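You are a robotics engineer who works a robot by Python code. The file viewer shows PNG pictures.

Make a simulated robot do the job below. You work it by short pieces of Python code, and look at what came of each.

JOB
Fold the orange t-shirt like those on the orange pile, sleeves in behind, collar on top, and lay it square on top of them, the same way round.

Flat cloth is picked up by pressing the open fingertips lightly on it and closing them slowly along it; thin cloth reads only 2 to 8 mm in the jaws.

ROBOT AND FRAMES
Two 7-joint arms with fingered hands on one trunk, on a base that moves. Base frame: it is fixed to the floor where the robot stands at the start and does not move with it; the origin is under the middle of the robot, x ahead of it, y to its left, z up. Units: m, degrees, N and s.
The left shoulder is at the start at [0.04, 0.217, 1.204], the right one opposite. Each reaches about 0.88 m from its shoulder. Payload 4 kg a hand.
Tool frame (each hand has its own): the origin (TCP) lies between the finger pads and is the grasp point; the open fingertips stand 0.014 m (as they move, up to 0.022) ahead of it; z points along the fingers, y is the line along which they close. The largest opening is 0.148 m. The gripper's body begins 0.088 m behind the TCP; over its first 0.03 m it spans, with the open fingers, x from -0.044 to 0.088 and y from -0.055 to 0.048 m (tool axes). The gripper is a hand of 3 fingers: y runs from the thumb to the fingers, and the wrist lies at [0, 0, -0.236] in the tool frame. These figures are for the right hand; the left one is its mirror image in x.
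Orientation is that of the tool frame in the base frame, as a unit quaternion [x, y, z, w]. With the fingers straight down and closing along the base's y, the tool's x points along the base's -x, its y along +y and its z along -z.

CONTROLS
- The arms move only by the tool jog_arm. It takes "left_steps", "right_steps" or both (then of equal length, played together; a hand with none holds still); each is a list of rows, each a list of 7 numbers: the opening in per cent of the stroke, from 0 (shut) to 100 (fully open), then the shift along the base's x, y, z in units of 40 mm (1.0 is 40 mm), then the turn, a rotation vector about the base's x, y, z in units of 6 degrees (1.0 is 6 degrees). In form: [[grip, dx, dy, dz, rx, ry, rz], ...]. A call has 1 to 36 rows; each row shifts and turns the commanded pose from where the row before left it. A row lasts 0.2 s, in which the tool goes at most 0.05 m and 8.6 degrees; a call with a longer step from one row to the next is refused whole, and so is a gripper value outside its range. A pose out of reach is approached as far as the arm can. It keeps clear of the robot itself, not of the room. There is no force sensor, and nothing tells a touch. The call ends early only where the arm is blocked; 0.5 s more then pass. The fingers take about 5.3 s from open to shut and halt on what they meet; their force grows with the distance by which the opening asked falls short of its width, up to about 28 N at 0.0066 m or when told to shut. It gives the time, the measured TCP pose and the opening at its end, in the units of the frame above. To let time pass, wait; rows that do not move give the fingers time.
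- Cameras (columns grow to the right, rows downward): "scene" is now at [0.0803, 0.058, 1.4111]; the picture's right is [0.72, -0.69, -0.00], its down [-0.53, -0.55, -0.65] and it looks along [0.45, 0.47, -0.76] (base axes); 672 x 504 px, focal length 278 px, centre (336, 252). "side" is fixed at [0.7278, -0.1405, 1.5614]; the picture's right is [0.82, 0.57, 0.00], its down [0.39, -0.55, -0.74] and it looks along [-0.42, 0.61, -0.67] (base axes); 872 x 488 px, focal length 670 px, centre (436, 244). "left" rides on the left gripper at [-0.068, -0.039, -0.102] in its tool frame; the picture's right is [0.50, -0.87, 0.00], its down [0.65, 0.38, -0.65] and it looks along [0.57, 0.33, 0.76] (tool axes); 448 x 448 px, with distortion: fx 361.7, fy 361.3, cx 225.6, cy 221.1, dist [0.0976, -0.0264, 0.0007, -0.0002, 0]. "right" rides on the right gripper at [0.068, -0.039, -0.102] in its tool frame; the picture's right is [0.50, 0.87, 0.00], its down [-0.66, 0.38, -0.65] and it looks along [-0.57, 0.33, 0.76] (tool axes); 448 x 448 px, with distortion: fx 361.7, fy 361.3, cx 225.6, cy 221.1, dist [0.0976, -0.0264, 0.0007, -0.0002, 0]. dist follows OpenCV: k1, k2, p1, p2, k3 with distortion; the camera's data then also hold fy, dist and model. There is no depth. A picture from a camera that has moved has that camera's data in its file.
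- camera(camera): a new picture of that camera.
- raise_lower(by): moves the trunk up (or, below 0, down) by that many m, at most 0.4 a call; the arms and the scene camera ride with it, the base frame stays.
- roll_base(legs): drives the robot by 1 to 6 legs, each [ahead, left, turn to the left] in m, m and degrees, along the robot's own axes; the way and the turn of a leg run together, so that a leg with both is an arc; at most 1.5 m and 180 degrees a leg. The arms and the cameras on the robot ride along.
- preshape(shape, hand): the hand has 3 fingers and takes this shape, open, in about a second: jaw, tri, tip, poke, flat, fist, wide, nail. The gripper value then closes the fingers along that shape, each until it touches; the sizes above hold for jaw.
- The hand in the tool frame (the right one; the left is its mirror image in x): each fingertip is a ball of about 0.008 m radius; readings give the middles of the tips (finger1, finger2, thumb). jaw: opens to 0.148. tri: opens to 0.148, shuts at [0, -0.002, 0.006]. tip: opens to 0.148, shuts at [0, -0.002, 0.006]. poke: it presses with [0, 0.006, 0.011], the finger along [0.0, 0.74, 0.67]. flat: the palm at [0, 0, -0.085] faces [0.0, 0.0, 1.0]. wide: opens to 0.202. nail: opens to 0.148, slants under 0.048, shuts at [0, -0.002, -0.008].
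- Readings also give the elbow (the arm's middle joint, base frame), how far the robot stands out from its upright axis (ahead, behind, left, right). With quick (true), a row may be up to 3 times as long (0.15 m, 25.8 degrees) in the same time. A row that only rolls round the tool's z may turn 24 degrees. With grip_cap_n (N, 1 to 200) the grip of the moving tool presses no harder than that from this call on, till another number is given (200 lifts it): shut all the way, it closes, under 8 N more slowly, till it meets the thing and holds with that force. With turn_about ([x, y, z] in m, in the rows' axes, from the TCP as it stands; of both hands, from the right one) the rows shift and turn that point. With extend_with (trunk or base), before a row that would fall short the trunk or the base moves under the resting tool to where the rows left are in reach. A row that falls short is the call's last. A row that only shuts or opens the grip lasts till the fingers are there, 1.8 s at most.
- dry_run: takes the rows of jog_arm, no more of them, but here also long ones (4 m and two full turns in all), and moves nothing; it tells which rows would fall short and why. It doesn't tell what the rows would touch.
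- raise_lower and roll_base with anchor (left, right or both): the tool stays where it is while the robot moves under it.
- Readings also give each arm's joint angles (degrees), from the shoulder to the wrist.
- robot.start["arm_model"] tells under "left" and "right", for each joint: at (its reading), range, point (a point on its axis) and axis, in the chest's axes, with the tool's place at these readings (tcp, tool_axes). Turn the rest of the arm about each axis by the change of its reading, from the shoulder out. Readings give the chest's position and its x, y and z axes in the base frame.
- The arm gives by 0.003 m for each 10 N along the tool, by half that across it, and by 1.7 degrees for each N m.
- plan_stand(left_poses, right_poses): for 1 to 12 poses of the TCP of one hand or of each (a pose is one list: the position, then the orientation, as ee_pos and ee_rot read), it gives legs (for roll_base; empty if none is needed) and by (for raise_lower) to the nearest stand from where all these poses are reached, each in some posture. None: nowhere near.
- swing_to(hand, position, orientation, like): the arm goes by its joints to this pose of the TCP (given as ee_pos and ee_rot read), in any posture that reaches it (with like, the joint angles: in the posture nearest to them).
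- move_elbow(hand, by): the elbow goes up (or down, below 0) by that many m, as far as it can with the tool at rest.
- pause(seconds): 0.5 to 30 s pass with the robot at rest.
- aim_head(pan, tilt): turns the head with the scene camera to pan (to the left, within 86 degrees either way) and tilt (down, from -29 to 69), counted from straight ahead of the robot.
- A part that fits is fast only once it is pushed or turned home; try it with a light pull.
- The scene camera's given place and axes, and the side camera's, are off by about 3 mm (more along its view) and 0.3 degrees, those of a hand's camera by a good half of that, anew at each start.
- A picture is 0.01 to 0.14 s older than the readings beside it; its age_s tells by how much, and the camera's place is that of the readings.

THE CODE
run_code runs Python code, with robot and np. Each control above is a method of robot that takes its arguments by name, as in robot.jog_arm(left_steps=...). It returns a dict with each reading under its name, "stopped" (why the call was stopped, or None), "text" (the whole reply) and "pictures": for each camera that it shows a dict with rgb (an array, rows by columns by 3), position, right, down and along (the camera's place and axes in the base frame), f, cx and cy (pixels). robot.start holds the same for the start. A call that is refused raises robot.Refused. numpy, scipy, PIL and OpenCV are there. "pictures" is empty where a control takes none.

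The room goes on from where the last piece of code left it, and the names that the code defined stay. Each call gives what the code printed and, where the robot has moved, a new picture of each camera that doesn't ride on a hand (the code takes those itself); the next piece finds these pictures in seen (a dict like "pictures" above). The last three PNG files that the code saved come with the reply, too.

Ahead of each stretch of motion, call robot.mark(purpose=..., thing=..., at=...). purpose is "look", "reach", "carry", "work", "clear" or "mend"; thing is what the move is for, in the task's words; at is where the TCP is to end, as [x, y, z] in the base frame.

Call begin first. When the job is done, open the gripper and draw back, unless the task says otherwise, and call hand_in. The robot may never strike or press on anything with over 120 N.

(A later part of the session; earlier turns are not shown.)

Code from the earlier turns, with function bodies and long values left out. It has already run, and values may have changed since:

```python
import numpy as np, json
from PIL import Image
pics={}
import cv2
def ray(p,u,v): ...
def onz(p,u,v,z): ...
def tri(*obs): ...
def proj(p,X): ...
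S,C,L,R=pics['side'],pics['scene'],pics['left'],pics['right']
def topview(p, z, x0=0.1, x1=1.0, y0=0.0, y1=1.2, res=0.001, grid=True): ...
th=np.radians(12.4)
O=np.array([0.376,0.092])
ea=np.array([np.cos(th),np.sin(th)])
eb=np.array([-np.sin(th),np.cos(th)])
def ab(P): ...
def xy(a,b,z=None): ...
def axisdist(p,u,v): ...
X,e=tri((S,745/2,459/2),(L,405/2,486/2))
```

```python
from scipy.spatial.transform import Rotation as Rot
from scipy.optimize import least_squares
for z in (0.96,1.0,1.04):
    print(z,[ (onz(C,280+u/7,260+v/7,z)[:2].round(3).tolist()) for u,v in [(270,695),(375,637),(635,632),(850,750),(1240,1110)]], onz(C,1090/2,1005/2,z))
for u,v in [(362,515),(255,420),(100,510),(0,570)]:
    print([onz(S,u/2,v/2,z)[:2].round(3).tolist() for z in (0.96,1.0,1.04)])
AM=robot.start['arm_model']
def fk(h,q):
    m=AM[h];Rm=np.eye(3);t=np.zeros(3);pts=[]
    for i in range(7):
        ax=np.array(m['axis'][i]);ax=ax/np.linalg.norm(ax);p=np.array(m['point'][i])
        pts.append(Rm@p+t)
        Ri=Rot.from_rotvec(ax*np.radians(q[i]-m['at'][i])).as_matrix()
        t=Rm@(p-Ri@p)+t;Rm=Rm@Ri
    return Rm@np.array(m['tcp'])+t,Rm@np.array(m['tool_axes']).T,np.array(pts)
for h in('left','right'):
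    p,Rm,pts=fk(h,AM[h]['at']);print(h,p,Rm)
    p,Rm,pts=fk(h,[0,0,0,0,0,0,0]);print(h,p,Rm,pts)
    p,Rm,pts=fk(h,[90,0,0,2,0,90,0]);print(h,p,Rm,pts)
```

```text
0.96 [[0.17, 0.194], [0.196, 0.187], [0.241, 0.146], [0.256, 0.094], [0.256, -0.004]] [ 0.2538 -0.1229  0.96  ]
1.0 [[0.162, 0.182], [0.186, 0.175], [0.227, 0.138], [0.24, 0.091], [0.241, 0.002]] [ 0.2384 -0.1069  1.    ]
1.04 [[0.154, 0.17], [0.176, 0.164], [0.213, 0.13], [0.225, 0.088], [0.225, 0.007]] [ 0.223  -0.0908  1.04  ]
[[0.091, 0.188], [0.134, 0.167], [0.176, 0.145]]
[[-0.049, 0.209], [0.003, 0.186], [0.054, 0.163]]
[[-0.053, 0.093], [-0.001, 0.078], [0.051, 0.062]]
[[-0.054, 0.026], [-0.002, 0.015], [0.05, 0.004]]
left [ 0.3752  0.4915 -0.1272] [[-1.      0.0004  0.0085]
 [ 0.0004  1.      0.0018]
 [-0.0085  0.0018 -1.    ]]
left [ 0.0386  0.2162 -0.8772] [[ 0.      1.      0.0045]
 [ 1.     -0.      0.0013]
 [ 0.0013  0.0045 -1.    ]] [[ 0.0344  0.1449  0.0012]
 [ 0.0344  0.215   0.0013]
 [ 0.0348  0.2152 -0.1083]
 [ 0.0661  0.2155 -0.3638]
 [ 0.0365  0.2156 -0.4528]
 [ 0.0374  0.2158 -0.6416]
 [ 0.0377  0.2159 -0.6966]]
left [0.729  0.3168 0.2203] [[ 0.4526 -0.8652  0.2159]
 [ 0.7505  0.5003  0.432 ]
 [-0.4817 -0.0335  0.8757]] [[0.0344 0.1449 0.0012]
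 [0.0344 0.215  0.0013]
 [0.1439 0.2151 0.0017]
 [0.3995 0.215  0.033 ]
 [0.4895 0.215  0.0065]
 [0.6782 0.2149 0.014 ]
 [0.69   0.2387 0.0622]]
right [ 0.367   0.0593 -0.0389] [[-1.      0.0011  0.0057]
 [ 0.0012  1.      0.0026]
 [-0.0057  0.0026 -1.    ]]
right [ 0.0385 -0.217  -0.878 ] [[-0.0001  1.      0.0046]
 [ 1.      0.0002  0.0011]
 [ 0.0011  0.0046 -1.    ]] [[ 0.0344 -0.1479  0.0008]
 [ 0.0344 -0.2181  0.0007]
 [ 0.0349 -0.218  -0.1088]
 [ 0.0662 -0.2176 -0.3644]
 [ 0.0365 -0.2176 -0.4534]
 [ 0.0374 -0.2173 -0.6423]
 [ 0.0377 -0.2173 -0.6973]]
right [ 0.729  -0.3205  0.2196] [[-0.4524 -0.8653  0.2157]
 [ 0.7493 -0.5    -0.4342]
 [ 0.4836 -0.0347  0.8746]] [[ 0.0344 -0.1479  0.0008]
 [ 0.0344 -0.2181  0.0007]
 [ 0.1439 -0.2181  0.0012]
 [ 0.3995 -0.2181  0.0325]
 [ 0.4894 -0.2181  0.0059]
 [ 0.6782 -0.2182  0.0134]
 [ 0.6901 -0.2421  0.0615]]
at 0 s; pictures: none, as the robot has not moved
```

```python
def tv(p,z,a0=-0.05,a1=0.62,b0=0.0,b1=0.95,res=0.001,grid=0.05,alpha=0.35):
    # table frame: image right = +a, up = +b
    As=np.arange(a0,a1,res);Bs=np.arange(b1,b0,-res);A,B=np.meshgrid(As,Bs)
    P=np.stack([O[0]+A*ea[0]+B*eb[0],O[1]+A*ea[1]+B*eb[1],np.full(A.shape,z)],-1).reshape(-1,3)
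    uv=proj(p,P).astype(np.float32)
    D=P-np.array(p['position']);dep=D@np.array(p['along'])
    uv[dep<0.45*np.linalg.norm(D,axis=1)]=-10
    im=np.ascontiguousarray(cv2.remap(p['rgb'],uv[:,0].reshape(A.shape)-0.5,uv[:,1].reshape(A.shape)-0.5,cv2.INTER_CUBIC))
    if grid:
        ov=im.copy()
        la=np.arange(np.ceil(a0/grid-1e-6)*grid,a1,grid);lb=np.arange(np.ceil(b0/grid-1e-6)*grid,b1,grid)
        for x in la: c=int(round((x-a0)/res));cv2.line(ov,(c,0),(c,im.shape[0]),(0,255,255),1)
        for y in lb: r=int(round((b1-y)/res));cv2.line(ov,(0,r),(im.shape[1],r),(0,255,255),1)
        im=cv2.addWeighted(ov,alpha,im,1-alpha,0)
        for x in la: cv2.putText(im,'%.2f'%x,(int(round((x-a0)/res))+2,12),0,0.4,(255,255,255),1)
        for y in lb: cv2.putText(im,'%.2f'%y,(2,int(round((b1-y)/res))-2),0,0.4,(255,255,255),1)
    return im
Image.fromarray(tv(S,0.839,-0.03,0.58,0.03,0.58,res=0.0005)).save('a.png')
Image.fromarray(tv(S,0.893,0.28,0.58,0.53,0.88,res=0.0004)).save('b.png')
for n,u,v in [('hemN',832,903),('pitN',970,603),('cuffNlo',919,603),('cuffNhi',890,503),('shN',1060,487),('neckN',1181,483),('neckF',1314,516),('shF',1422,581),('cuffFhi',1598,702),('cuffFlo',1505,775),('pitF',1447,742)]:
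    print(n,ab(onz(S,u/2,v/2,0.840)))
print('hemF',ab(onz(R,(1316-896)/2,584/2,0.840)),ab(onz(C,908/2,429/2,0.840)),'hemN',ab(onz(R,(1455-896)/2,269/2,0.840)))
for n,u,v in [('foldN',272,102),('foldF',995,225),('shN',238,548),('shF',1085,705),('neckN',412,680),('neckF',895,775)]:
    print('pile',n,ab(onz(S,650+u/7,130+v/7,0.893)))
for n,u,v in [('shN',158,750),('neckN',350,830),('neckF',825,940),('shF',975,905)]:
    print('pile low',n,ab(onz(S,650+u/7,130+v/7,0.842)))
def ik(h,p,Rm,q0,w=0.002):
    rg=np.array(AM[h]['range']);q0=np.clip(np.array(q0,float),rg[:,0]+1,rg[:,1]-1)
    def f(q):
        pp,RR,_=fk(h,q);return np.r_[(pp-p)*10,Rot.from_matrix(RR@Rm.T).as_rotvec()*2,w*np.radians(q-q0)]
    r=least_squares(f,q0,bounds=(rg[:,0],rg[:,1]));pp,RR,pts=fk(h,r.x)
    return r.x,np.linalg.norm(pp-p),np.degrees(Rot.from_matrix(RR@Rm.T).magnitude()),pts[3]
def Rdown(yaw):  # tool y direction at yaw deg from +x
    y=np.array([np.cos(np.radians(yaw)),np.sin(np.radians(yaw)),0]);z=np.array([0,0,-1.]);return np.stack([np.cross(y,z),y,z],1)
for h,p in(('left',[0.45,0.135,0.853-1.204]),('right',[0.525,-0.15,0.853-1.204])):
    for yaw in(0,180):
        for q0 in([80,30,-76,97,-113,126,0],[80,30,-76,97,-113,126,140],[80,30,-76,97,-113,126,-140],[80,30,-76,97,113,-126,0],AM[h]['at']):
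            q,e,er,el=ik(h,np.array(p),Rdown(yaw),q0);print(h,yaw,q.round(0),round(e,4),round(er,1),el)
```

```text
hemN [0.1082 0.0803 0.84  ]
pitN [0.1029 0.3413 0.84  ]
cuffNlo [0.0685 0.327  0.84  ]
cuffNhi [0.0087 0.4182 0.84  ]
shN [0.1272 0.4879 0.84  ]
neckN [0.2154 0.5298 0.84  ]
neckF [0.3201 0.5318 0.84  ]
shF [0.4054 0.4913 0.84  ]
cuffFhi [0.5277 0.4193 0.84  ]
cuffFlo [0.4731 0.3318 0.84  ]
pitF [0.436  0.3448 0.84  ]
hemF [0.442  0.0814 0.84  ] [0.4346 0.0893 0.84  ] hemN [0.1089 0.0788 0.84  ]
pile foldN [0.3237 0.7886 0.893 ]
pile foldF [0.4936 0.8015 0.893 ]
pile shN [0.3393 0.6023 0.893 ]
pile shF [0.5155 0.6177 0.893 ]
pile neckN [0.3802 0.5703 0.893 ]
pile neckF [0.4784 0.5777 0.893 ]
pile low shN [0.3354 0.5888 0.842 ]
pile low neckN [0.3794 0.5777 0.842 ]
pile low neckF [0.4802 0.5809 0.842 ]
pile low shF [0.5104 0.6056 0.842 ]
left 0 [  86.   32. -107.  106. -124.   87. -129.] 0.0 0.0 [ 0.358   0.3842 -0.029 ]
left 0 [  53.   28.  -54.   94. -164.  139.  172.] 0.0194 14.3 [ 0.3141  0.3638 -0.1828]
left 0 [  72.   33.  -87.  106. -140.  107. -141.] 0.0 0.0 [ 0.3404  0.3912 -0.0966]
left 0 [  73.   33.  -88.  106.  107. -105.  106.] 0.0 0.0 [ 0.3418  0.3915 -0.0916]
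left 0 [107. -23. 147.  96.  58.  64. 104.] 0.0438 14.6 [0.3693 0.0873 0.0779]
left 180 [  66.   33.  -79.  106. -147.  114.   33.] 0.0 0.0 [ 0.3329  0.3885 -0.1215]
left 180 [  82.   33. -102.  106. -128.   91.   48.] 0.0 0.0 [ 0.354   0.3879 -0.0458]
left 180 [  56.   30.  -64.  106. -164.  131.   19.] 0.0 0.0 [ 0.3164  0.3741 -0.1703]
left 180 [  57.   30.  -66.  106.  111. -129.  -66.] 0.0 0.0 [ 0.3182  0.3762 -0.1652]
left 180 [ 76. -23. 107. 120.  45. 164. 172.] 0.1061 42.4 [ 0.3695  0.099  -0.0911]
right 0 [  85.   29. -104.   88. -120.   88. -145.] 0.0 0.0 [ 0.3673 -0.3667 -0.0365]
right 0 [  60.   23.  -57.   79. -164.  132.  172.] 0.0106 8.0 [ 0.3411 -0.3391 -0.1591]
right 0 [  75.   29.  -87.   88. -135.  103. -153.] 0.0 0.0 [ 0.3564 -0.3707 -0.0849]
right 0 [  73.   29.  -85.   88.  109. -105.   91.] 0.0 0.0 [ 0.3548 -0.3704 -0.091 ]
right 0 [  60.   23.  -57.   79. -164.  132.  172.] 0.0106 8.0 [ 0.3411 -0.3391 -0.1591]
right 180 [  71.   29.  -80.   88. -142.  109.   23.] 0.0 0.0 [ 0.3515 -0.3687 -0.1044]
right 180 [  82.   29. -100.   88. -123.   91.   33.] 0.0 0.0 [ 0.365  -0.3687 -0.0477]
right 180 [  59.   25.  -61.   88. -164.  128.    7.] 0.0 0.0 [ 0.3361 -0.351  -0.1594]
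right 180 [  60.   26.  -63.   88.  107. -126.  -83.] 0.0 0.0 [ 0.3374 -0.3532 -0.1548]
right 180 [  86.   28. -105.   88. -118.   87.   35.] 0.0 0.0 [ 0.3682 -0.3657 -0.032 ]
at 0 s; pictures: a.png, b.png
```

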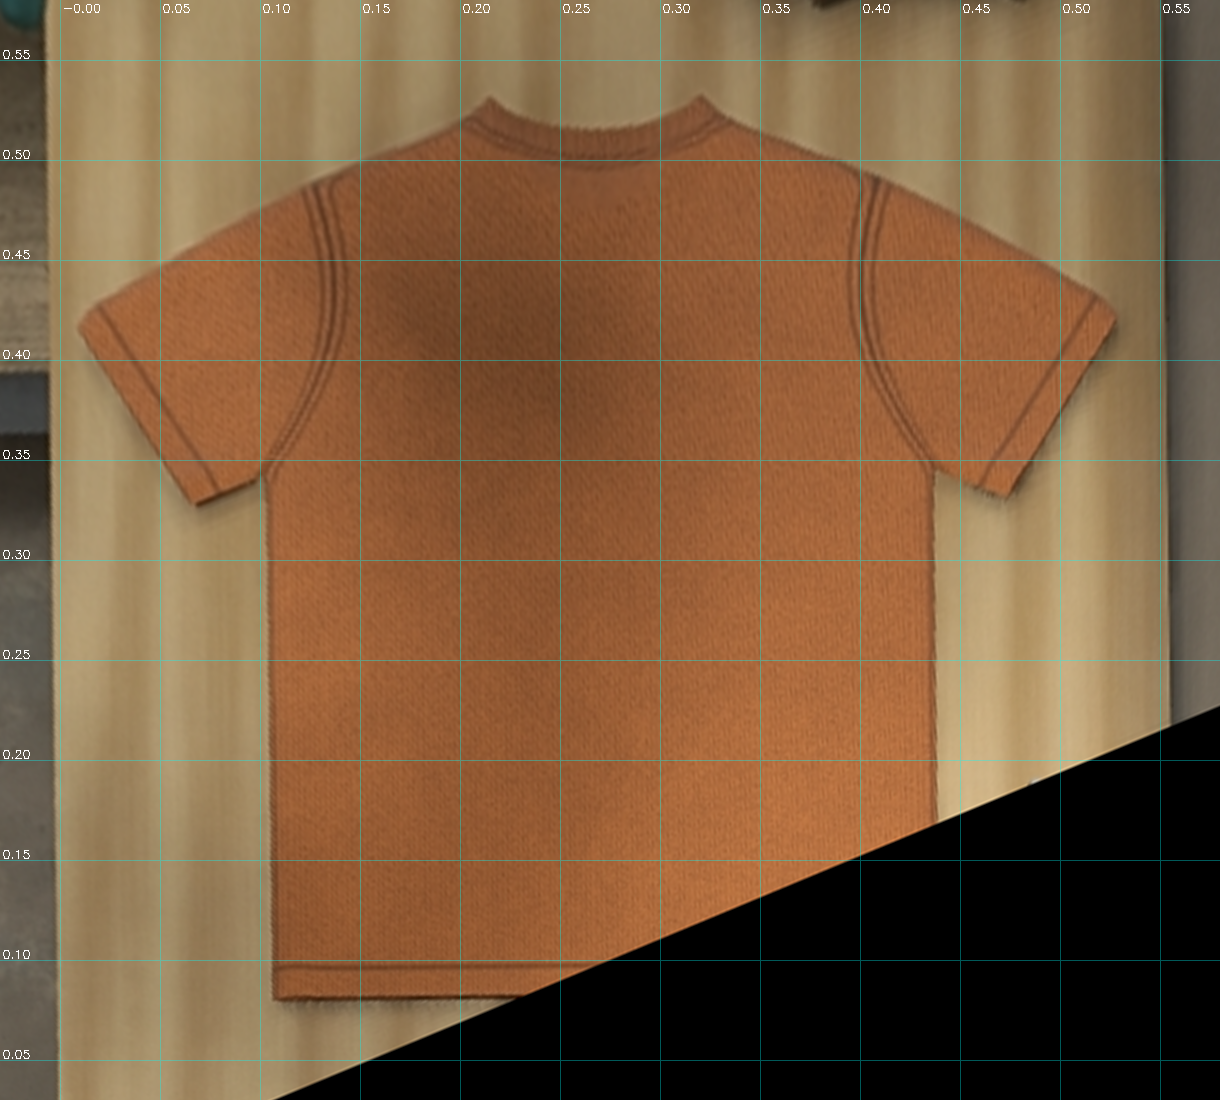

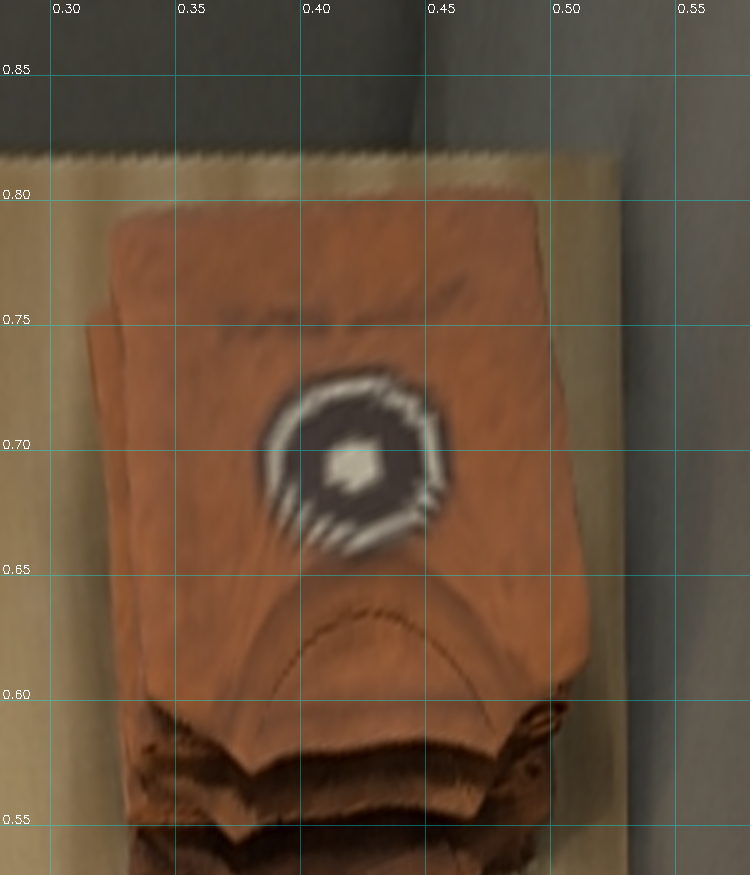

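```python
tgt=xy(-0.41,0.245);print(tgt)
robot.mark(purpose='reach',thing='orange t-shirt',at=xy(0.05,0.385,0.86).tolist())
# half-way between the two readings of an arc leg
a_=np.radians(-3.2);d=tgt-np.array([0.0013,-0.001])
leg=[d[0]*np.cos(a_)-d[1]*np.sin(a_),d[0]*np.sin(a_)+d[1]*np.cos(a_),12.8]
r=robot.roll_base(legs=[[float(v) for v in leg]]);print(leg);print(r['text'])
r=robot.aim_head(pan=0,tilt=58);print(r['text']);last=r
```

```text
[-0.077   0.2432]
[np.float64(-0.06458960536107207), np.float64(0.2482357711372155), 12.8]
time_s: 2.8
left_ee_pos: [0.1738, 0.8024, 1.0711]
left_ee_rot: [-0.112, 0.994, 0.0, -0.001]
left_gripper_width: 0.148
left_shape: jaw
left_fingertips: [[-0.071, 0.041, 0.0054], [0.0709, 0.0413, 0.0061], [0.0, -0.0813, 0.0054]]
left_joint angles: [95.4, -3.8, 76.2, 103.6, 35.5, 128.4, 122.7]
left_elbow: [0.252, 0.542, 1.246]
right_ee_pos: [0.2629, 0.3796, 1.1601]
right_ee_rot: [-0.111, 0.994, 0.0, -0.003]
right_gripper_width: 0.148
right_shape: jaw
right_fingertips: [[0.0715, 0.0405, 0.0067], [-0.0711, 0.0423, 0.0053], [-0.0001, -0.0817, 0.0059]]
right_joint angles: [109.4, 3.8, -76.5, 97.4, -113.2, 126.5, 143.4]
right_elbow: [0.328, 0.115, 1.333]
trunk travel left (down, up): [-0.375, 0.131]
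robot x, y, heading: [-0.0891, 0.2332, 12.9]
stands out: [0.48, 0.28, 0.55, 0.28]
chest position: [-0.0867, 0.2378, 1.2036]
chest axes: [[0.9748, 0.223, -0.0048], [-0.223, 0.9748, -0.0005], [0.0046, 0.0016, 1.0]]
head pan, tilt: [46.3, 49.2]
time_s: 4.3
left_ee_pos: [0.1732, 0.8035, 1.0707]
left_ee_rot: [-0.112, 0.994, -0.001, -0.001]
left_gripper_width: 0.148
left_shape: jaw
left_fingertips: [[-0.071, 0.041, 0.0054], [0.0709, 0.0413, 0.0061], [0.0, -0.0813, 0.0054]]
left_joint angles: [95.4, -3.7, 76.2, 103.6, 35.5, 128.4, 122.6]
left_elbow: [0.252, 0.542, 1.246]
right_ee_pos: [0.2624, 0.3807, 1.1601]
right_ee_rot: [-0.111, 0.994, -0.001, -0.003]
right_gripper_width: 0.148
right_shape: jaw
right_fingertips: [[0.0715, 0.0405, 0.0067], [-0.0711, 0.0423, 0.0053], [-0.0001, -0.0817, 0.0059]]
right_joint angles: [109.4, 3.7, -76.5, 97.4, -113.2, 126.5, 143.4]
right_elbow: [0.328, 0.116, 1.333]
trunk travel left (down, up): [-0.375, 0.131]
robot x, y, heading: [-0.0891, 0.2332, 12.9]
stands out: [0.48, 0.28, 0.56, 0.28]
chest position: [-0.087, 0.2386, 1.2036]
chest axes: [[0.9748, 0.2231, -0.0047], [-0.2231, 0.9748, -0.0013], [0.0043, 0.0023, 1.0]]
head pan, tilt: [-0.1, 57.9]
at 4 s; pictures: scene, side
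```

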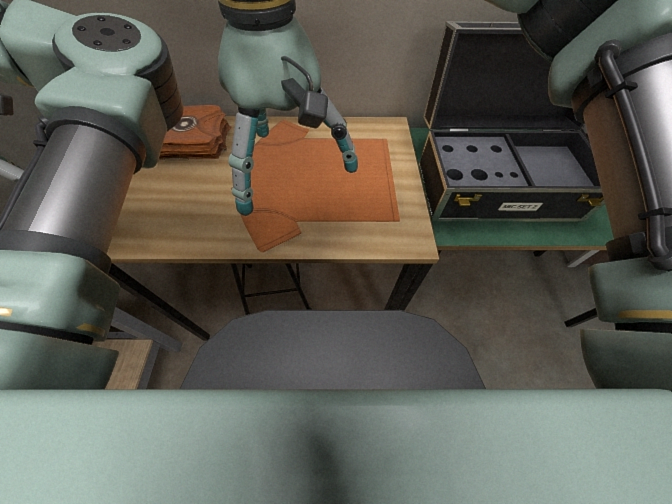

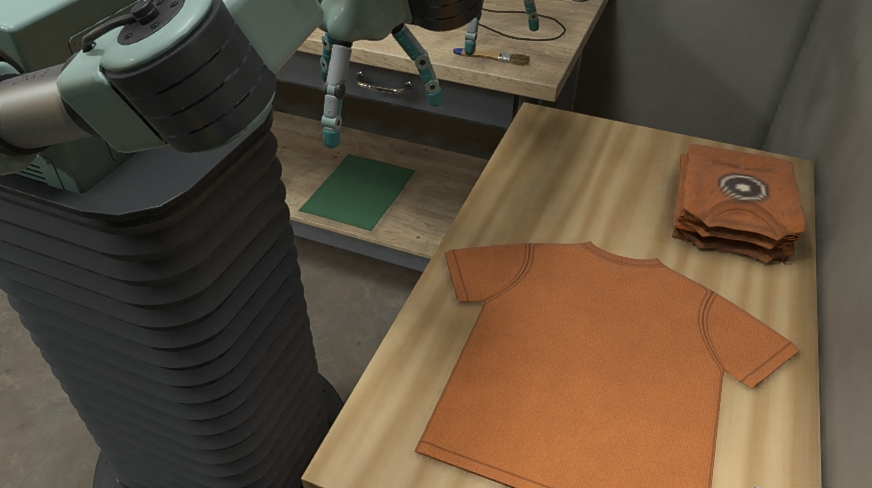

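```python
def snap(names=('left','right','side','scene')):
    return {c:robot.camera(camera=c)['pictures'][c] for c in names}
P1=snap()
print(ab(last['robot x, y, heading'][:2]))
Image.fromarray(np.hstack([P1['left']['rgb'],P1['right']['rgb']])).resize((1792,896),Image.LANCZOS).save('hands.png')
Image.fromarray(np.hstack([tv(P1[c],0.839,b1=0.9) for c in('side','scene','right')])).save('a.png')
def quat(Rm): return Rot.from_matrix(Rm).as_quat().tolist()
def pose(r,h): return np.array(r[h+'_ee_pos']),Rot.from_quat(r[h+'_ee_rot']).as_matrix()
def chest(r): return np.array(r['chest position']),np.array(r['chest axes']).T
TH=12.4
def Rt(yaw,tilt=0.,side=0.):
    # tool y at yaw from +a; tilt>0 points the fingers toward +a; side>0 points them toward +b
    Rb=Rot.from_rotvec(-np.radians(tilt)*np.r_[eb,0]).as_matrix();Ra=Rot.from_rotvec(np.radians(side)*np.r_[ea,0]).as_matrix()
    return Ra@Rb@Rdown(yaw+TH)
def rowsto(p0,R0,p1,R1,g,n):
    rv=np.degrees(Rot.from_matrix(R1@R0.T).as_rotvec())
    return [[g]+((p1-p0)/0.04/n).tolist()+(rv/6/n).tolist() for i in range(n)]
pl,Rl=pose(last,'left');pr,Rr=pose(last,'right')
d=robot.dry_run(left_steps=rowsto(pl,Rl,xy(0.05,0.385,0.90),Rt(180),30,16));print(d['text'])
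d=robot.dry_run(right_steps=rowsto(pr,Rr,xy(0.125,0.10,0.90),Rt(180),30,16));print(d['text'])
```

```text
[-0.4239  0.2378]
left hand would fall short: row 4, 5, 6, 7, 8, 9, 10, 11, 12, 13, 14, 15, 16 (row 4: the arm would meet the other arm; short by 0.008 m and 2.0 degrees; the last pose is in reach with the trunk moved by -0.05 m; with extend_with the robot looks for a place from which the rows are in reach)
left fingertips at the last pose, as now bent (base frame): [[0.287, 0.537, 0.895], [0.317, 0.399, 0.895], [0.422, 0.495, 0.895]]
every row is in reach
right fingertips at the last pose, as now bent (base frame): [[0.451, 0.136, 0.894], [0.421, 0.275, 0.895], [0.556, 0.232, 0.894]]
at 4 s; pictures: scene, side, hands.png
```

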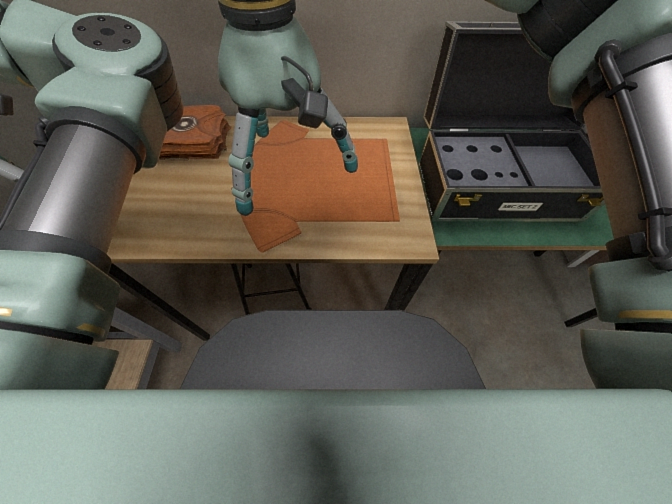

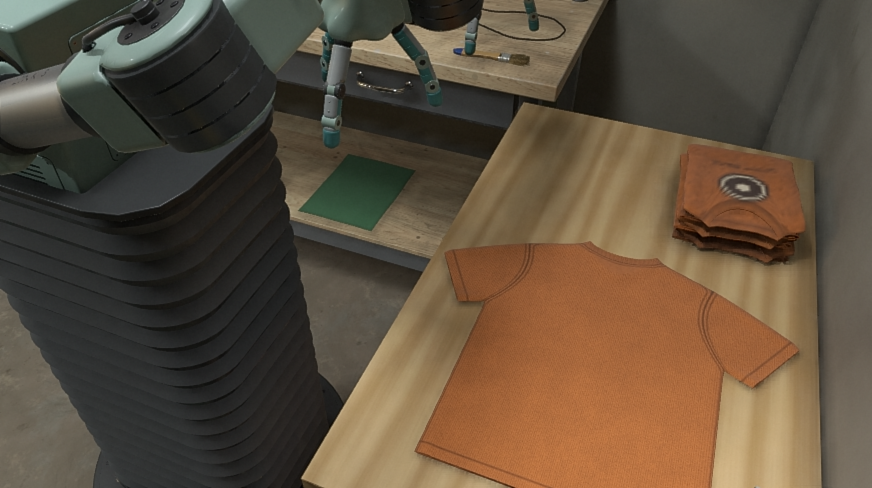

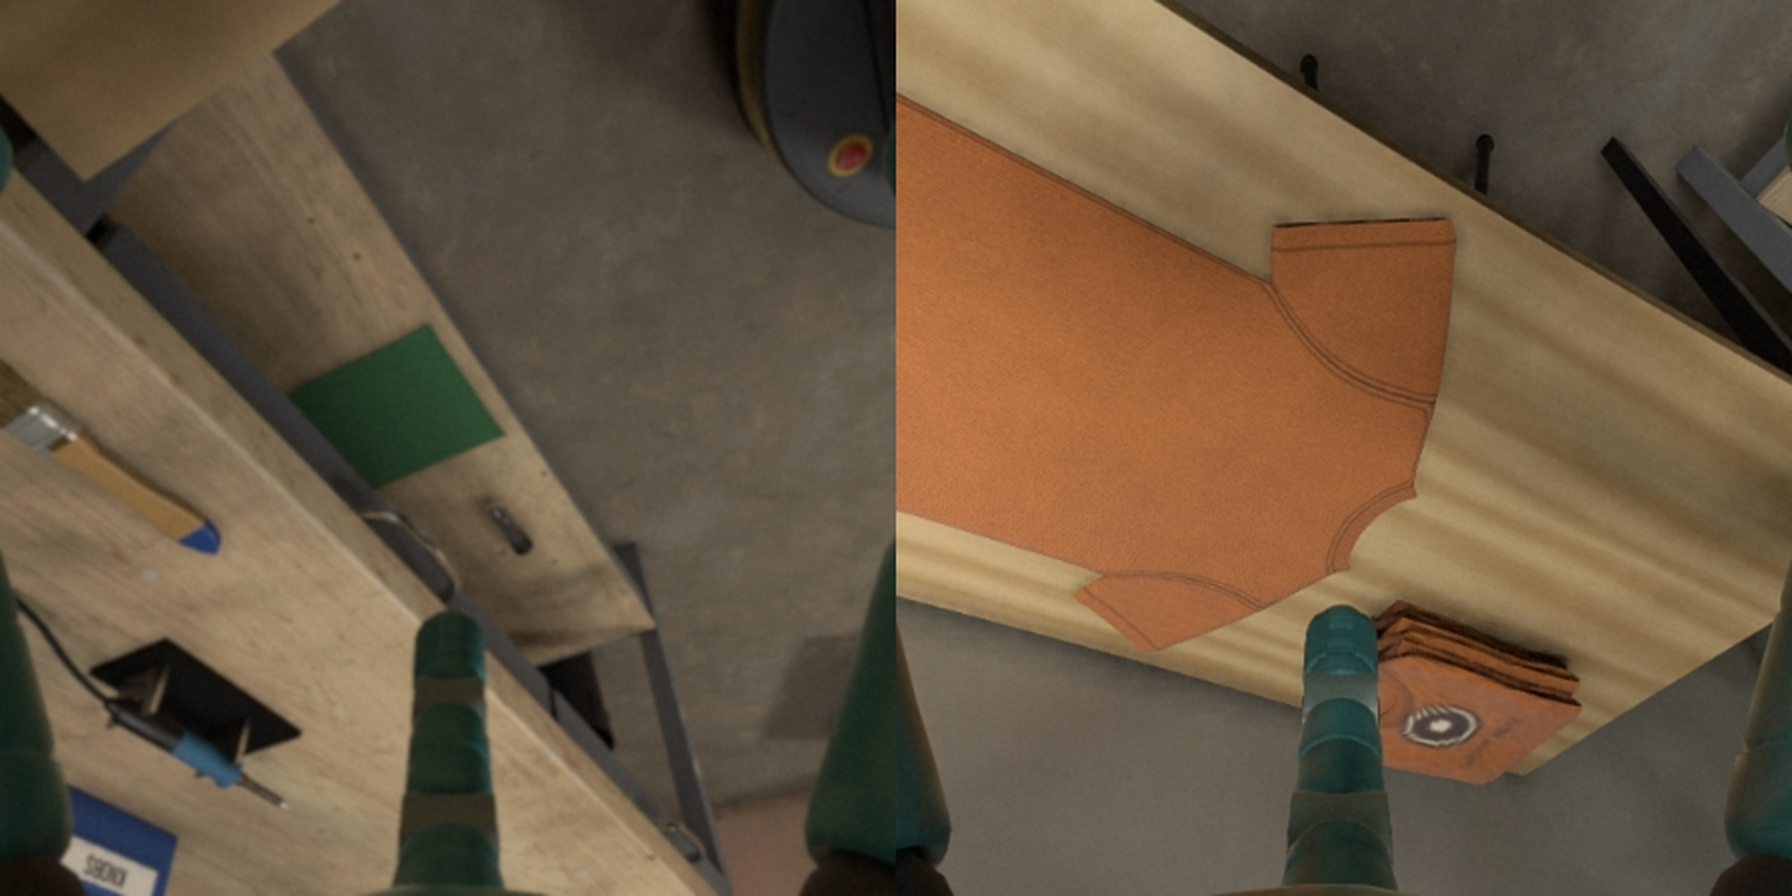

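```python
R1=P1['right'];C1=P1['scene']
print('pit',tri((S,970/2,603/2),(R1,(1271-896)/2,283/2)))
print('neckN',tri((S,1181/2,483/2),(R1,(1417-896)/2,496/2)))
print('neckF',tri((S,1314/2,516/2),(R1,(1349-896)/2,570/2)))
print('cuffhi',tri((S,890/2,503/2),(R1,(1452-896)/2,219/2),(L,532/2,243/2)))
print('cuffhi hands',tri((R1,(1452-896)/2,219/2),(L,532/2,243/2)))
print('sh hands',tri((R1,(1436-896)/2,401/2),(L,245/2,162/2)))
print('tab corner',tri((S,1062/2,208/2),(P1['left'],88/2,180/2),(L,52/2,652/2)))
print('tab corner R',tri((S,605/2,957/2),(C1,438.5,260),(R,(1394-896)/2,35/2)))
print('pile foldN',[ab(tri((S,650+272/7,130+102/7),(R1,(1581-896)/2,704/2))[0])])
print('pile foldF',[ab(tri((S,650+995/7,130+225/7),(R1,(1485-896)/2,784/2))[0])])
print('logo',[ab(tri((S,650+650/7,130+400/7),(R1,(1440-896)/2,726/2),(C1,186,124))[0])])
for u,v in[(1309,57),(1485,137),(1610,140),(1692,148)]: print('foot',ab(onz(R1,(u-896)/2,v/2,0.01)))
cnt=[0]
def show(im,scale=1):
    cnt[0]+=1;im=Image.fromarray(np.ascontiguousarray(im))
    if scale!=1: im=im.resize((int(im.width*scale),int(im.height*scale)),Image.BICUBIC)
    im.save('v%03d.png'%cnt[0])
show(np.hstack([tv(P1[c],0.839,b1=0.9) for c in('side','scene','right')]))
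show(R1['rgb'][285:405,225:355],8)
show(R1['rgb'][95:215,170:300],8)
```

```text
pit (array([0.4042, 0.4458, 0.8422]), [0.0001, 0.0001])
neckN (array([0.4735, 0.6539, 0.8424]), [0.0005, 0.0005])
neckF (array([0.5759, 0.6731, 0.8468]), [0.0005, 0.0005])
cuffhi (array([0.2973, 0.4999, 0.8422]), [0.0011, 0.0005, 0.0011])
cuffhi hands (array([0.2976, 0.5004, 0.8404]), [0.0002, 0.0002])
sh hands (array([0.3964, 0.5936, 0.8433]), [0.0003, 0.0003])
tab corner (array([0.1761, 0.9791, 0.8358]), [0.0078, 0.0046, 0.0033])
tab corner R (array([0.3758, 0.0929, 0.8325]), [0.0017, 0.0028, 0.0027])
pile foldN [array([0.3234, 0.7795, 0.8977])]
pile foldF [array([0.4921, 0.7933, 0.8999])]
logo [array([0.4206, 0.6892, 0.8991])]
foot [0.165  0.3644 0.01  ]
foot [0.1216 0.6711 0.01  ]
foot [0.0248 0.8526 0.01  ]
foot [-0.0306  0.9784  0.01  ]
at 4 s; pictures: v002.png, v003.png
```

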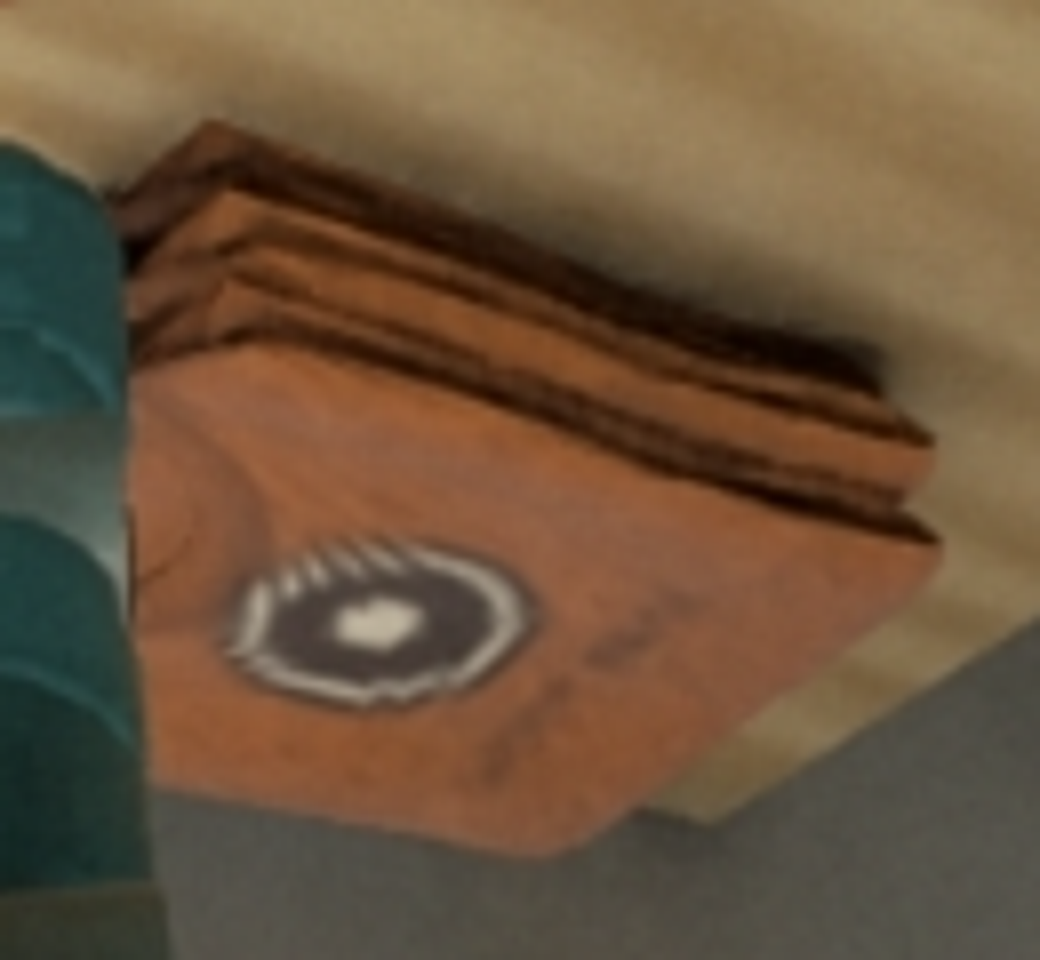

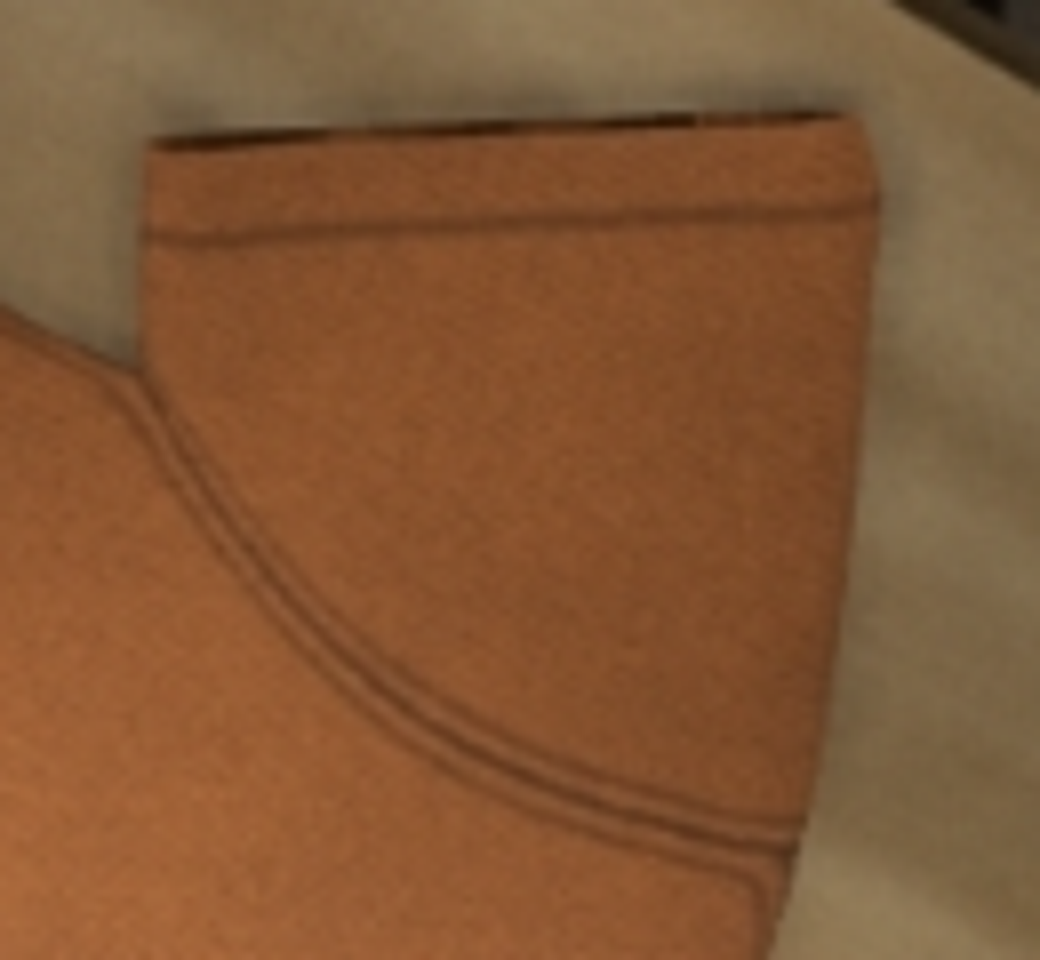

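```python
from scipy.spatial.transform import Slerp
cmd={h:list(pose(last,h))+[100.] for h in('left','right')}
def ease(n,k=0.25):
    # trapezoid speed profile, n rows
    t=(np.arange(n)+0.5)/n;v=np.minimum(1,np.minimum(t,1-t)/k+0.15);return np.cumsum(v)/v.sum()
def line(st,p1,R1,g,n,via=None,s=None):
    p0,R0=st[0],st[1];sl=Slerp([0,1],Rot.from_matrix(np.stack([R0,R1])));out=[]
    for t in (ease(n) if s is None else s):
        t=min(1,t)
        p=p0+(p1-p0)*t if via is None else (1-t)**2*p0+2*t*(1-t)*via+t*t*p1
        out.append([p,sl(t).as_matrix(),g])
    return out
def torows(st,path):
    rows=[];p,Rm=st[0],st[1]
    for q,Q,g in path:
        rv=np.degrees(Rot.from_matrix(Q@Rm.T).as_rotvec())
        rows.append([float(g)]+((q-p)/0.04).tolist()+(rv/6).tolist());p,Rm=q,Q
    return rows
def rep(r):
    print('t',r['time_s'],'stopped',r['stopped'],'robot',ab(r['robot x, y, heading'][:2]),r['robot x, y, heading'][2],'chest z',r['chest position'][2])
    for h in('left','right'):
        p,Rm=pose(r,h)
        print(h,'ab',ab(p),'err',(ab(p)-ab(cmd[h][0]))*1000,'rot err %.1f'%np.degrees(Rot.from_matrix(Rm@cmd[h][1].T).magnitude()),'w',r[h+'_gripper_width'],'q',r[h+'_joint angles'],'elb',ab(r[h+'_elbow']))
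        print('   tips',r[h+'_fingertips'],'z',[round(float((p+Rm@np.array(t))[2]),4) for t in r[h+'_fingertips']])
def go(left=None,right=None,dry=False,**kw):
    global last
    a={}
    if left: a['left_steps']=torows(cmd['left'],left)
    if right: a['right_steps']=torows(cmd['right'],right)
    if dry:
        for k,v in a.items():
            v=np.array(v);print(k,len(v),'max step',np.linalg.norm(v[:,1:4],axis=1).max()*0.04,np.linalg.norm(v[:,4:],axis=1).max()*6)
        d=robot.dry_run(**a);print(d['text']);return d
    r=robot.jog_arm(**a,**kw)
    if left: cmd['left']=list(left[-1])
    if right: cmd['right']=list(right[-1])
    last=r;rep(r);return r
pR=xy(0.128,0.111,0.885)
path=line(cmd['right'],pR,Rt(180),33,18,via=xy(0.10,0.13,1.05))
go(right=path,dry=True)
robot.mark(purpose='reach',thing="t-shirt's near hem corner",at=xy(0.128,0.111,0.85).tolist())
r=go(right=path)
d=robot.dry_run(left_steps=torows(cmd['left'],line(cmd['left'],xy(0.049,0.408,0.885),Rt(180),33,18)));print(d['text'])
```

```text
right_steps 18 max step 0.030768533882775118 6.076147458356068
every row is in reach
right fingertips at the last pose, as now bent (base frame): [[0.452, 0.148, 0.88], [0.421, 0.286, 0.88], [0.556, 0.244, 0.88]]
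t 9.0 stopped None robot [-0.4239  0.2378] 12.9 chest z 1.2036
left ab [-0.0454  0.7376  1.071 ] err [-0.0741 -0.8028  0.3   ] rot err 0.0 w 0.148 q [95.4, -3.7, 76.3, 103.6, 35.5, 128.3, 122.6] elb [-0.0243  0.4671  1.246 ]
   tips [[-0.071, 0.041, 0.0054], [0.0709, 0.0413, 0.0061], [0.0, -0.0813, 0.0054]] z [1.0654, 1.065, 1.0657]
right ab [0.1273 0.1096 0.8859] err [-0.691  -1.3806  0.9   ] rot err 0.4 w 0.0488 q [88.9, 26.0, -103.3, 84.2, -116.5, 91.0, 31.7] elb [-0.0426 -0.1053  1.191 ]
   tips [[0.0276, 0.0164, 0.0059], [-0.0282, 0.0158, 0.0057], [-0.0011, -0.0322, 0.0059]] z [0.8801, 0.8803, 0.8798]
left hand would fall short: row 9, 10, 11, 12, 13, 14, 15, 16, 17, 18 (row 9: joint 2, 6 at its end (1 is at the shoulder); short by 0.01 m and 2.0 degrees; another posture of the arm reaches the last pose; with extend_with the robot looks for a place from which the rows are in reach)
left fingertips at the last pose, as now bent (base frame): [[0.28, 0.56, 0.881], [0.31, 0.421, 0.88], [0.415, 0.517, 0.88]]
at 9 s; pictures: scene, side
```

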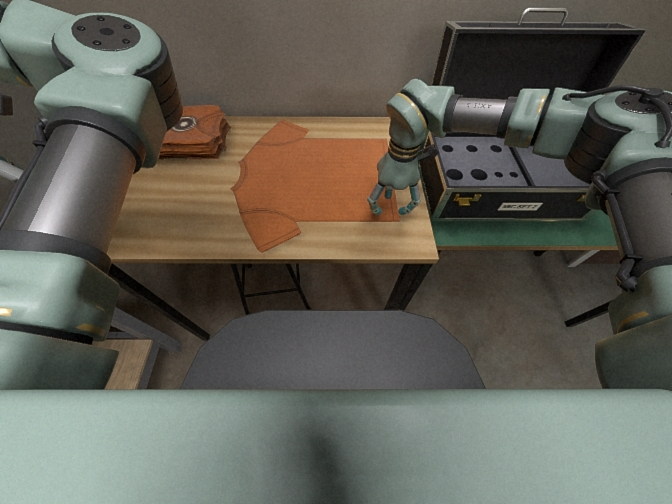

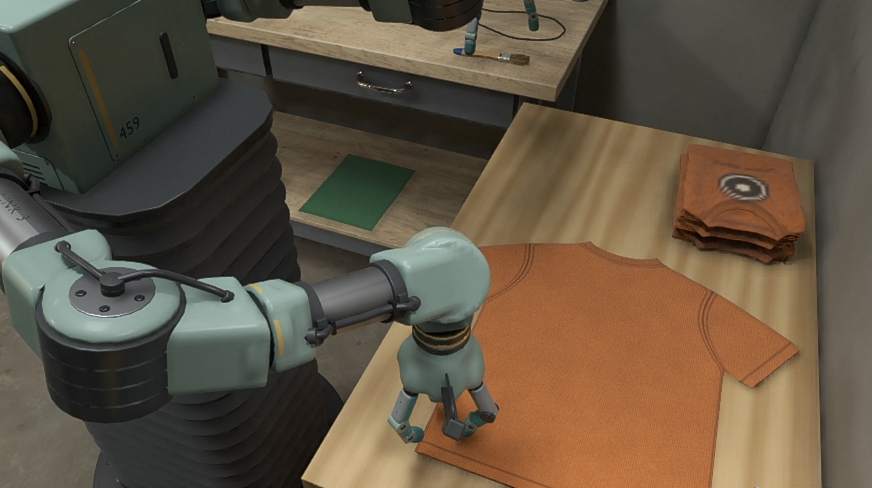

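```python
pL=xy(0.049,0.408,0.97)
cp,cR=chest(last)
q,e,er,el=ik('left',cR.T@(pL-cp),cR.T@Rt(180),[95,30,-100,103,-118,95,45]);print(q,e,er,el)
robot.mark(purpose='reach',thing="t-shirt's near sleeve",at=xy(0.049,0.408,0.85).tolist())
try:
    r=robot.swing_to(hand='left',position=pL.tolist(),orientation=quat(Rt(180)),like=q.tolist())
    cmd['left']=[pL,Rt(180),100.];last=r;rep(r)
except robot.Refused as ex: print('refused',ex)
```

```text
[  98.3114   36.4197 -101.6704  106.2202 -115.3567   98.0708   38.3589] 2.6188494836565683e-08 9.125384077036908e-06 [0.3432 0.4081 0.0419]
t 17.1 stopped None robot [-0.4239  0.2378] 12.9 chest z 1.2058
left ab [0.0493 0.408  0.9702] err [0.2697 0.0387 0.2   ] rot err 0.3 w 0.148 q [97.4, 36.9, -100.0, 107.4, -116.6, 99.4, 38.6] elb [-0.0821  0.6559  1.241 ]
   tips [[-0.071, 0.041, 0.0054], [0.0709, 0.0413, 0.0061], [0.0, -0.0813, 0.0054]] z [0.9644, 0.9645, 0.9648]
right ab [0.1271 0.1093 0.8862] err [-0.8531 -1.6521  1.2   ] rot err 0.4 w 0.0488 q [88.7, 26.0, -103.3, 84.1, -116.6, 90.8, 31.8] elb [-0.0426 -0.1053  1.192 ]
   tips [[0.0276, 0.0164, 0.0059], [-0.0282, 0.0158, 0.0057], [-0.0011, -0.0322, 0.0059]] z [0.8804, 0.8806, 0.8801]
at 17 s; pictures: scene, side
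```

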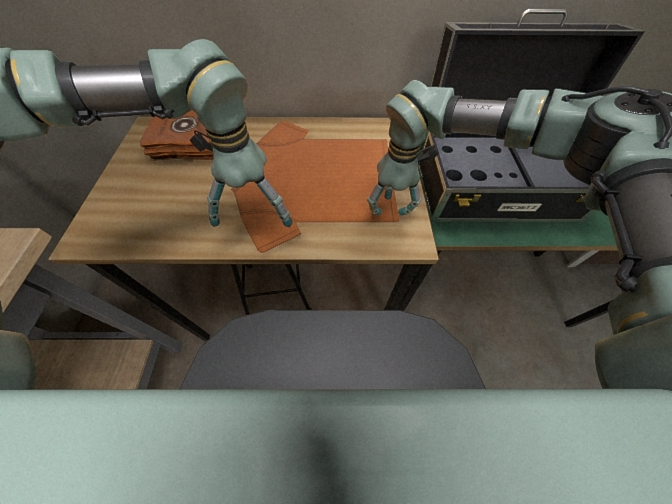

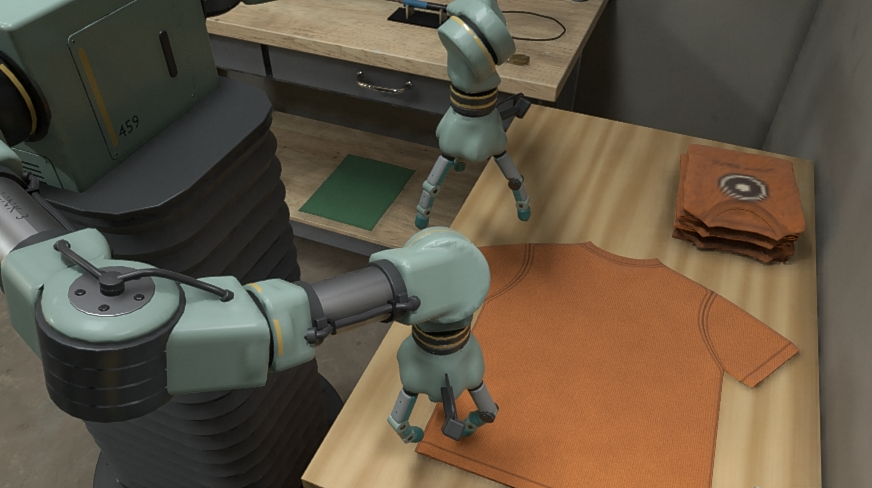

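```python
P2=snap()
show(np.hstack([P2['left']['rgb'],P2['right']['rgb']]),2)
show(np.hstack([tv(P2['left'],0.840,-0.03,0.2,0.28,0.52,res=0.0004,grid=0.02),tv(P2['right'],0.840,0.03,0.26,0.02,0.26,res=0.0004,grid=0.02)]))
```

```text
at 17 s; pictures: v004.png, v005.png
```

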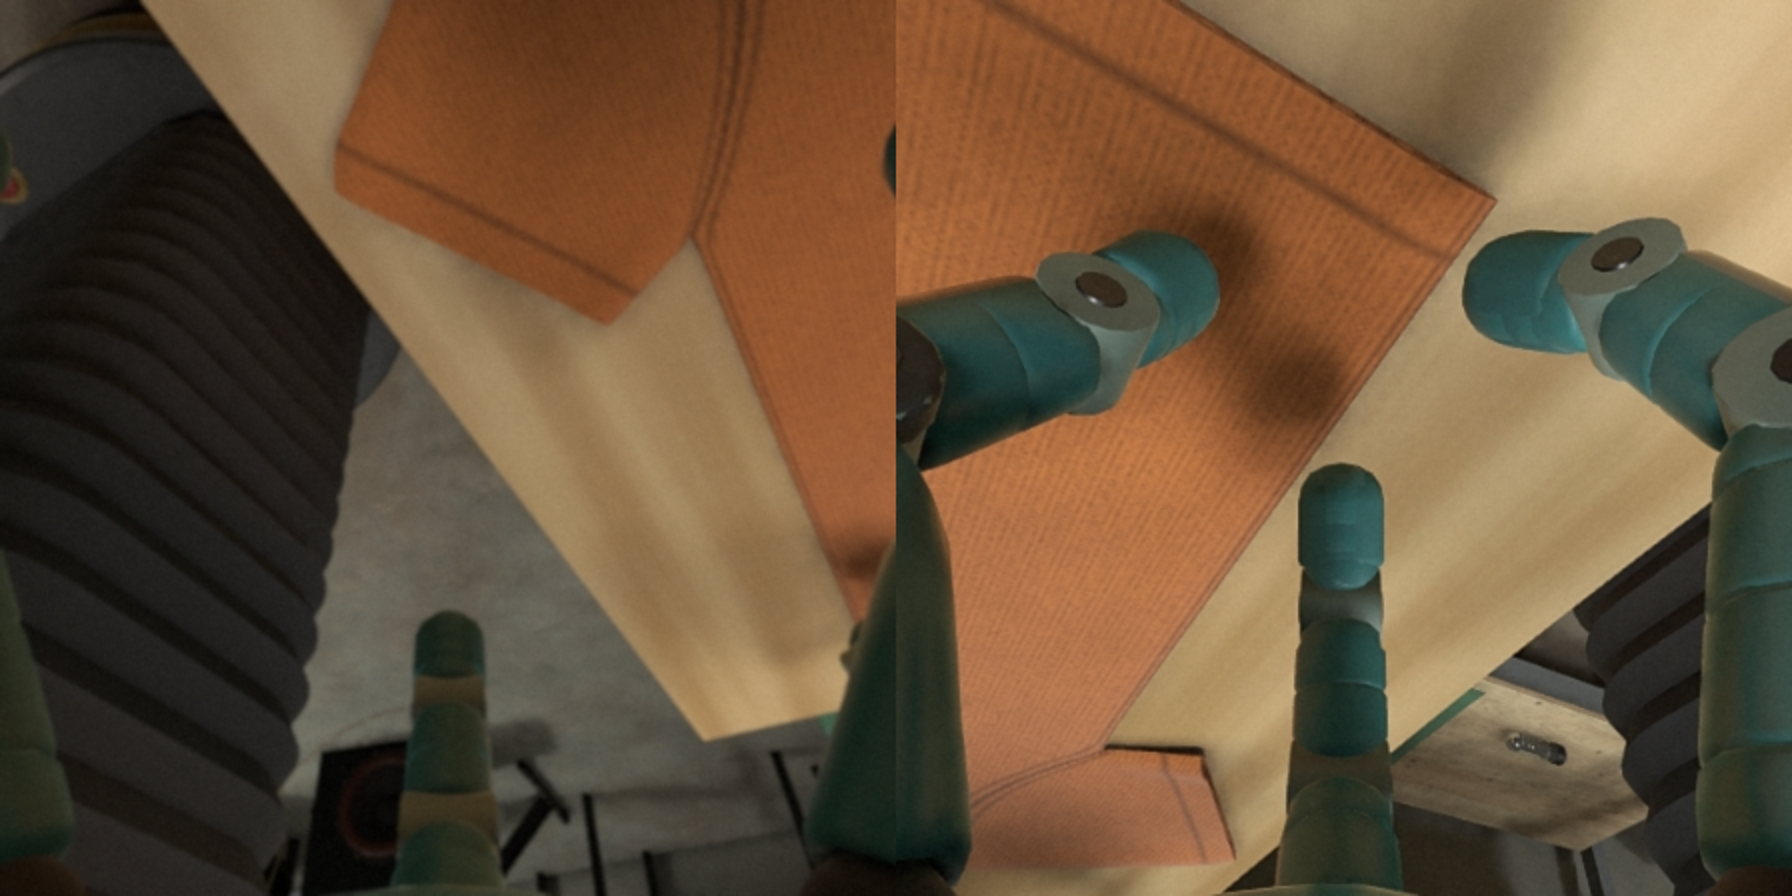

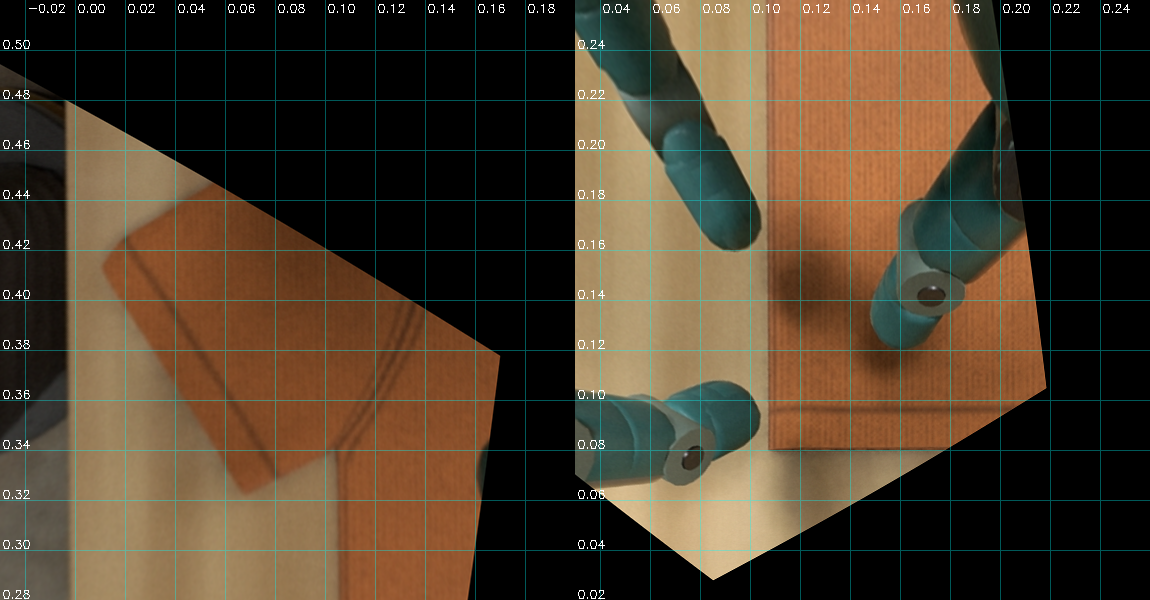

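```python
L2,R2=P2['left'],P2['right']
def T(*o):
    X,e=tri(*o);return ab(X),e
print('pit',T((L2,695/2,236/2),(R2,(1106-896)/2,748/2)),T((L2,695/2,236/2),(R1,(1271-896)/2,283/2)),T((L2,695/2,236/2),(S,970/2,603/2)))
print('cufflo',T((L2,608/2,325/2),(R2,(1202-896)/2,752/2)),T((L2,608/2,325/2),(R1,(1273-896)/2,227/2)))
print('cuffhi',T((L2,335/2,190/2),(R2,(1236-896)/2,861/2)),T((L2,335/2,190/2),(R1,(1452-896)/2,219/2)))
print('hemN',T((R2,(1497-896)/2,201/2),(R,(1455-896)/2,269/2)),T((R2,(1497-896)/2,201/2),(S,832/2,903/2)))
print('table corner',T((L2,705/2,741/2),(R,(1394-896)/2,35/2)),T((L2,705/2,741/2),(S,605/2,957/2)),T((L2,705/2,741/2),(C1,438.5,260)))
# table near edge as the meeting of two planes
def plane(p,a,b):
    o,d1=ray(p,*a);_,d2=ray(p,*b);n=np.cross(d1,d2);return o,n/np.linalg.norm(n)
o,n=plane(L2,(140/2,0),(705/2,741/2))
for p,u,v in[(S,605/2,957/2),(S,850/2,545/2),(R1,(1160-896)/2,0),(C1,200,260),(C1,400,260)]:
    o2,d=ray(p,u,v);t=((o-o2)@n)/(d@n);print(ab(o2+t*d))
```

```text
pit (array([0.105 , 0.3418, 0.8425]), [0.0, 0.0]) (array([0.1051, 0.34  , 0.8394]), [0.0001, 0.0001]) (array([0.1041, 0.3406, 0.8409]), [0.001, 0.001])
cufflo (array([0.0691, 0.3256, 0.8436]), [0.0012, 0.0012]) (array([0.0683, 0.3243, 0.8431]), [0.0007, 0.0007])
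cuffhi (array([0.013 , 0.4155, 0.8452]), [0.0006, 0.0006]) (array([0.011 , 0.4147, 0.8418]), [0.0004, 0.0004])
hemN (array([0.1082, 0.079 , 0.8417]), [0.0007, 0.0007]) (array([0.1084, 0.0795, 0.8419]), [0.0003, 0.0003])
table corner (array([-0.0001, -0.0024,  0.8375]), [0.0004, 0.0004]) (array([ 0.0006, -0.001 ,  0.8383]), [0.0, 0.0]) (array([-0.0003,  0.0048,  0.8391]), [0.0026, 0.0026])
[-0.006   0.0057  0.8222]
[0.0491 0.2482 0.9643]
[-0.0036  0.2248  0.834 ]
[-0.0063  0.5634  0.8366]
[-0.0016  0.0953  0.8354]
at 17 s; pictures: none, as the robot has not moved
```

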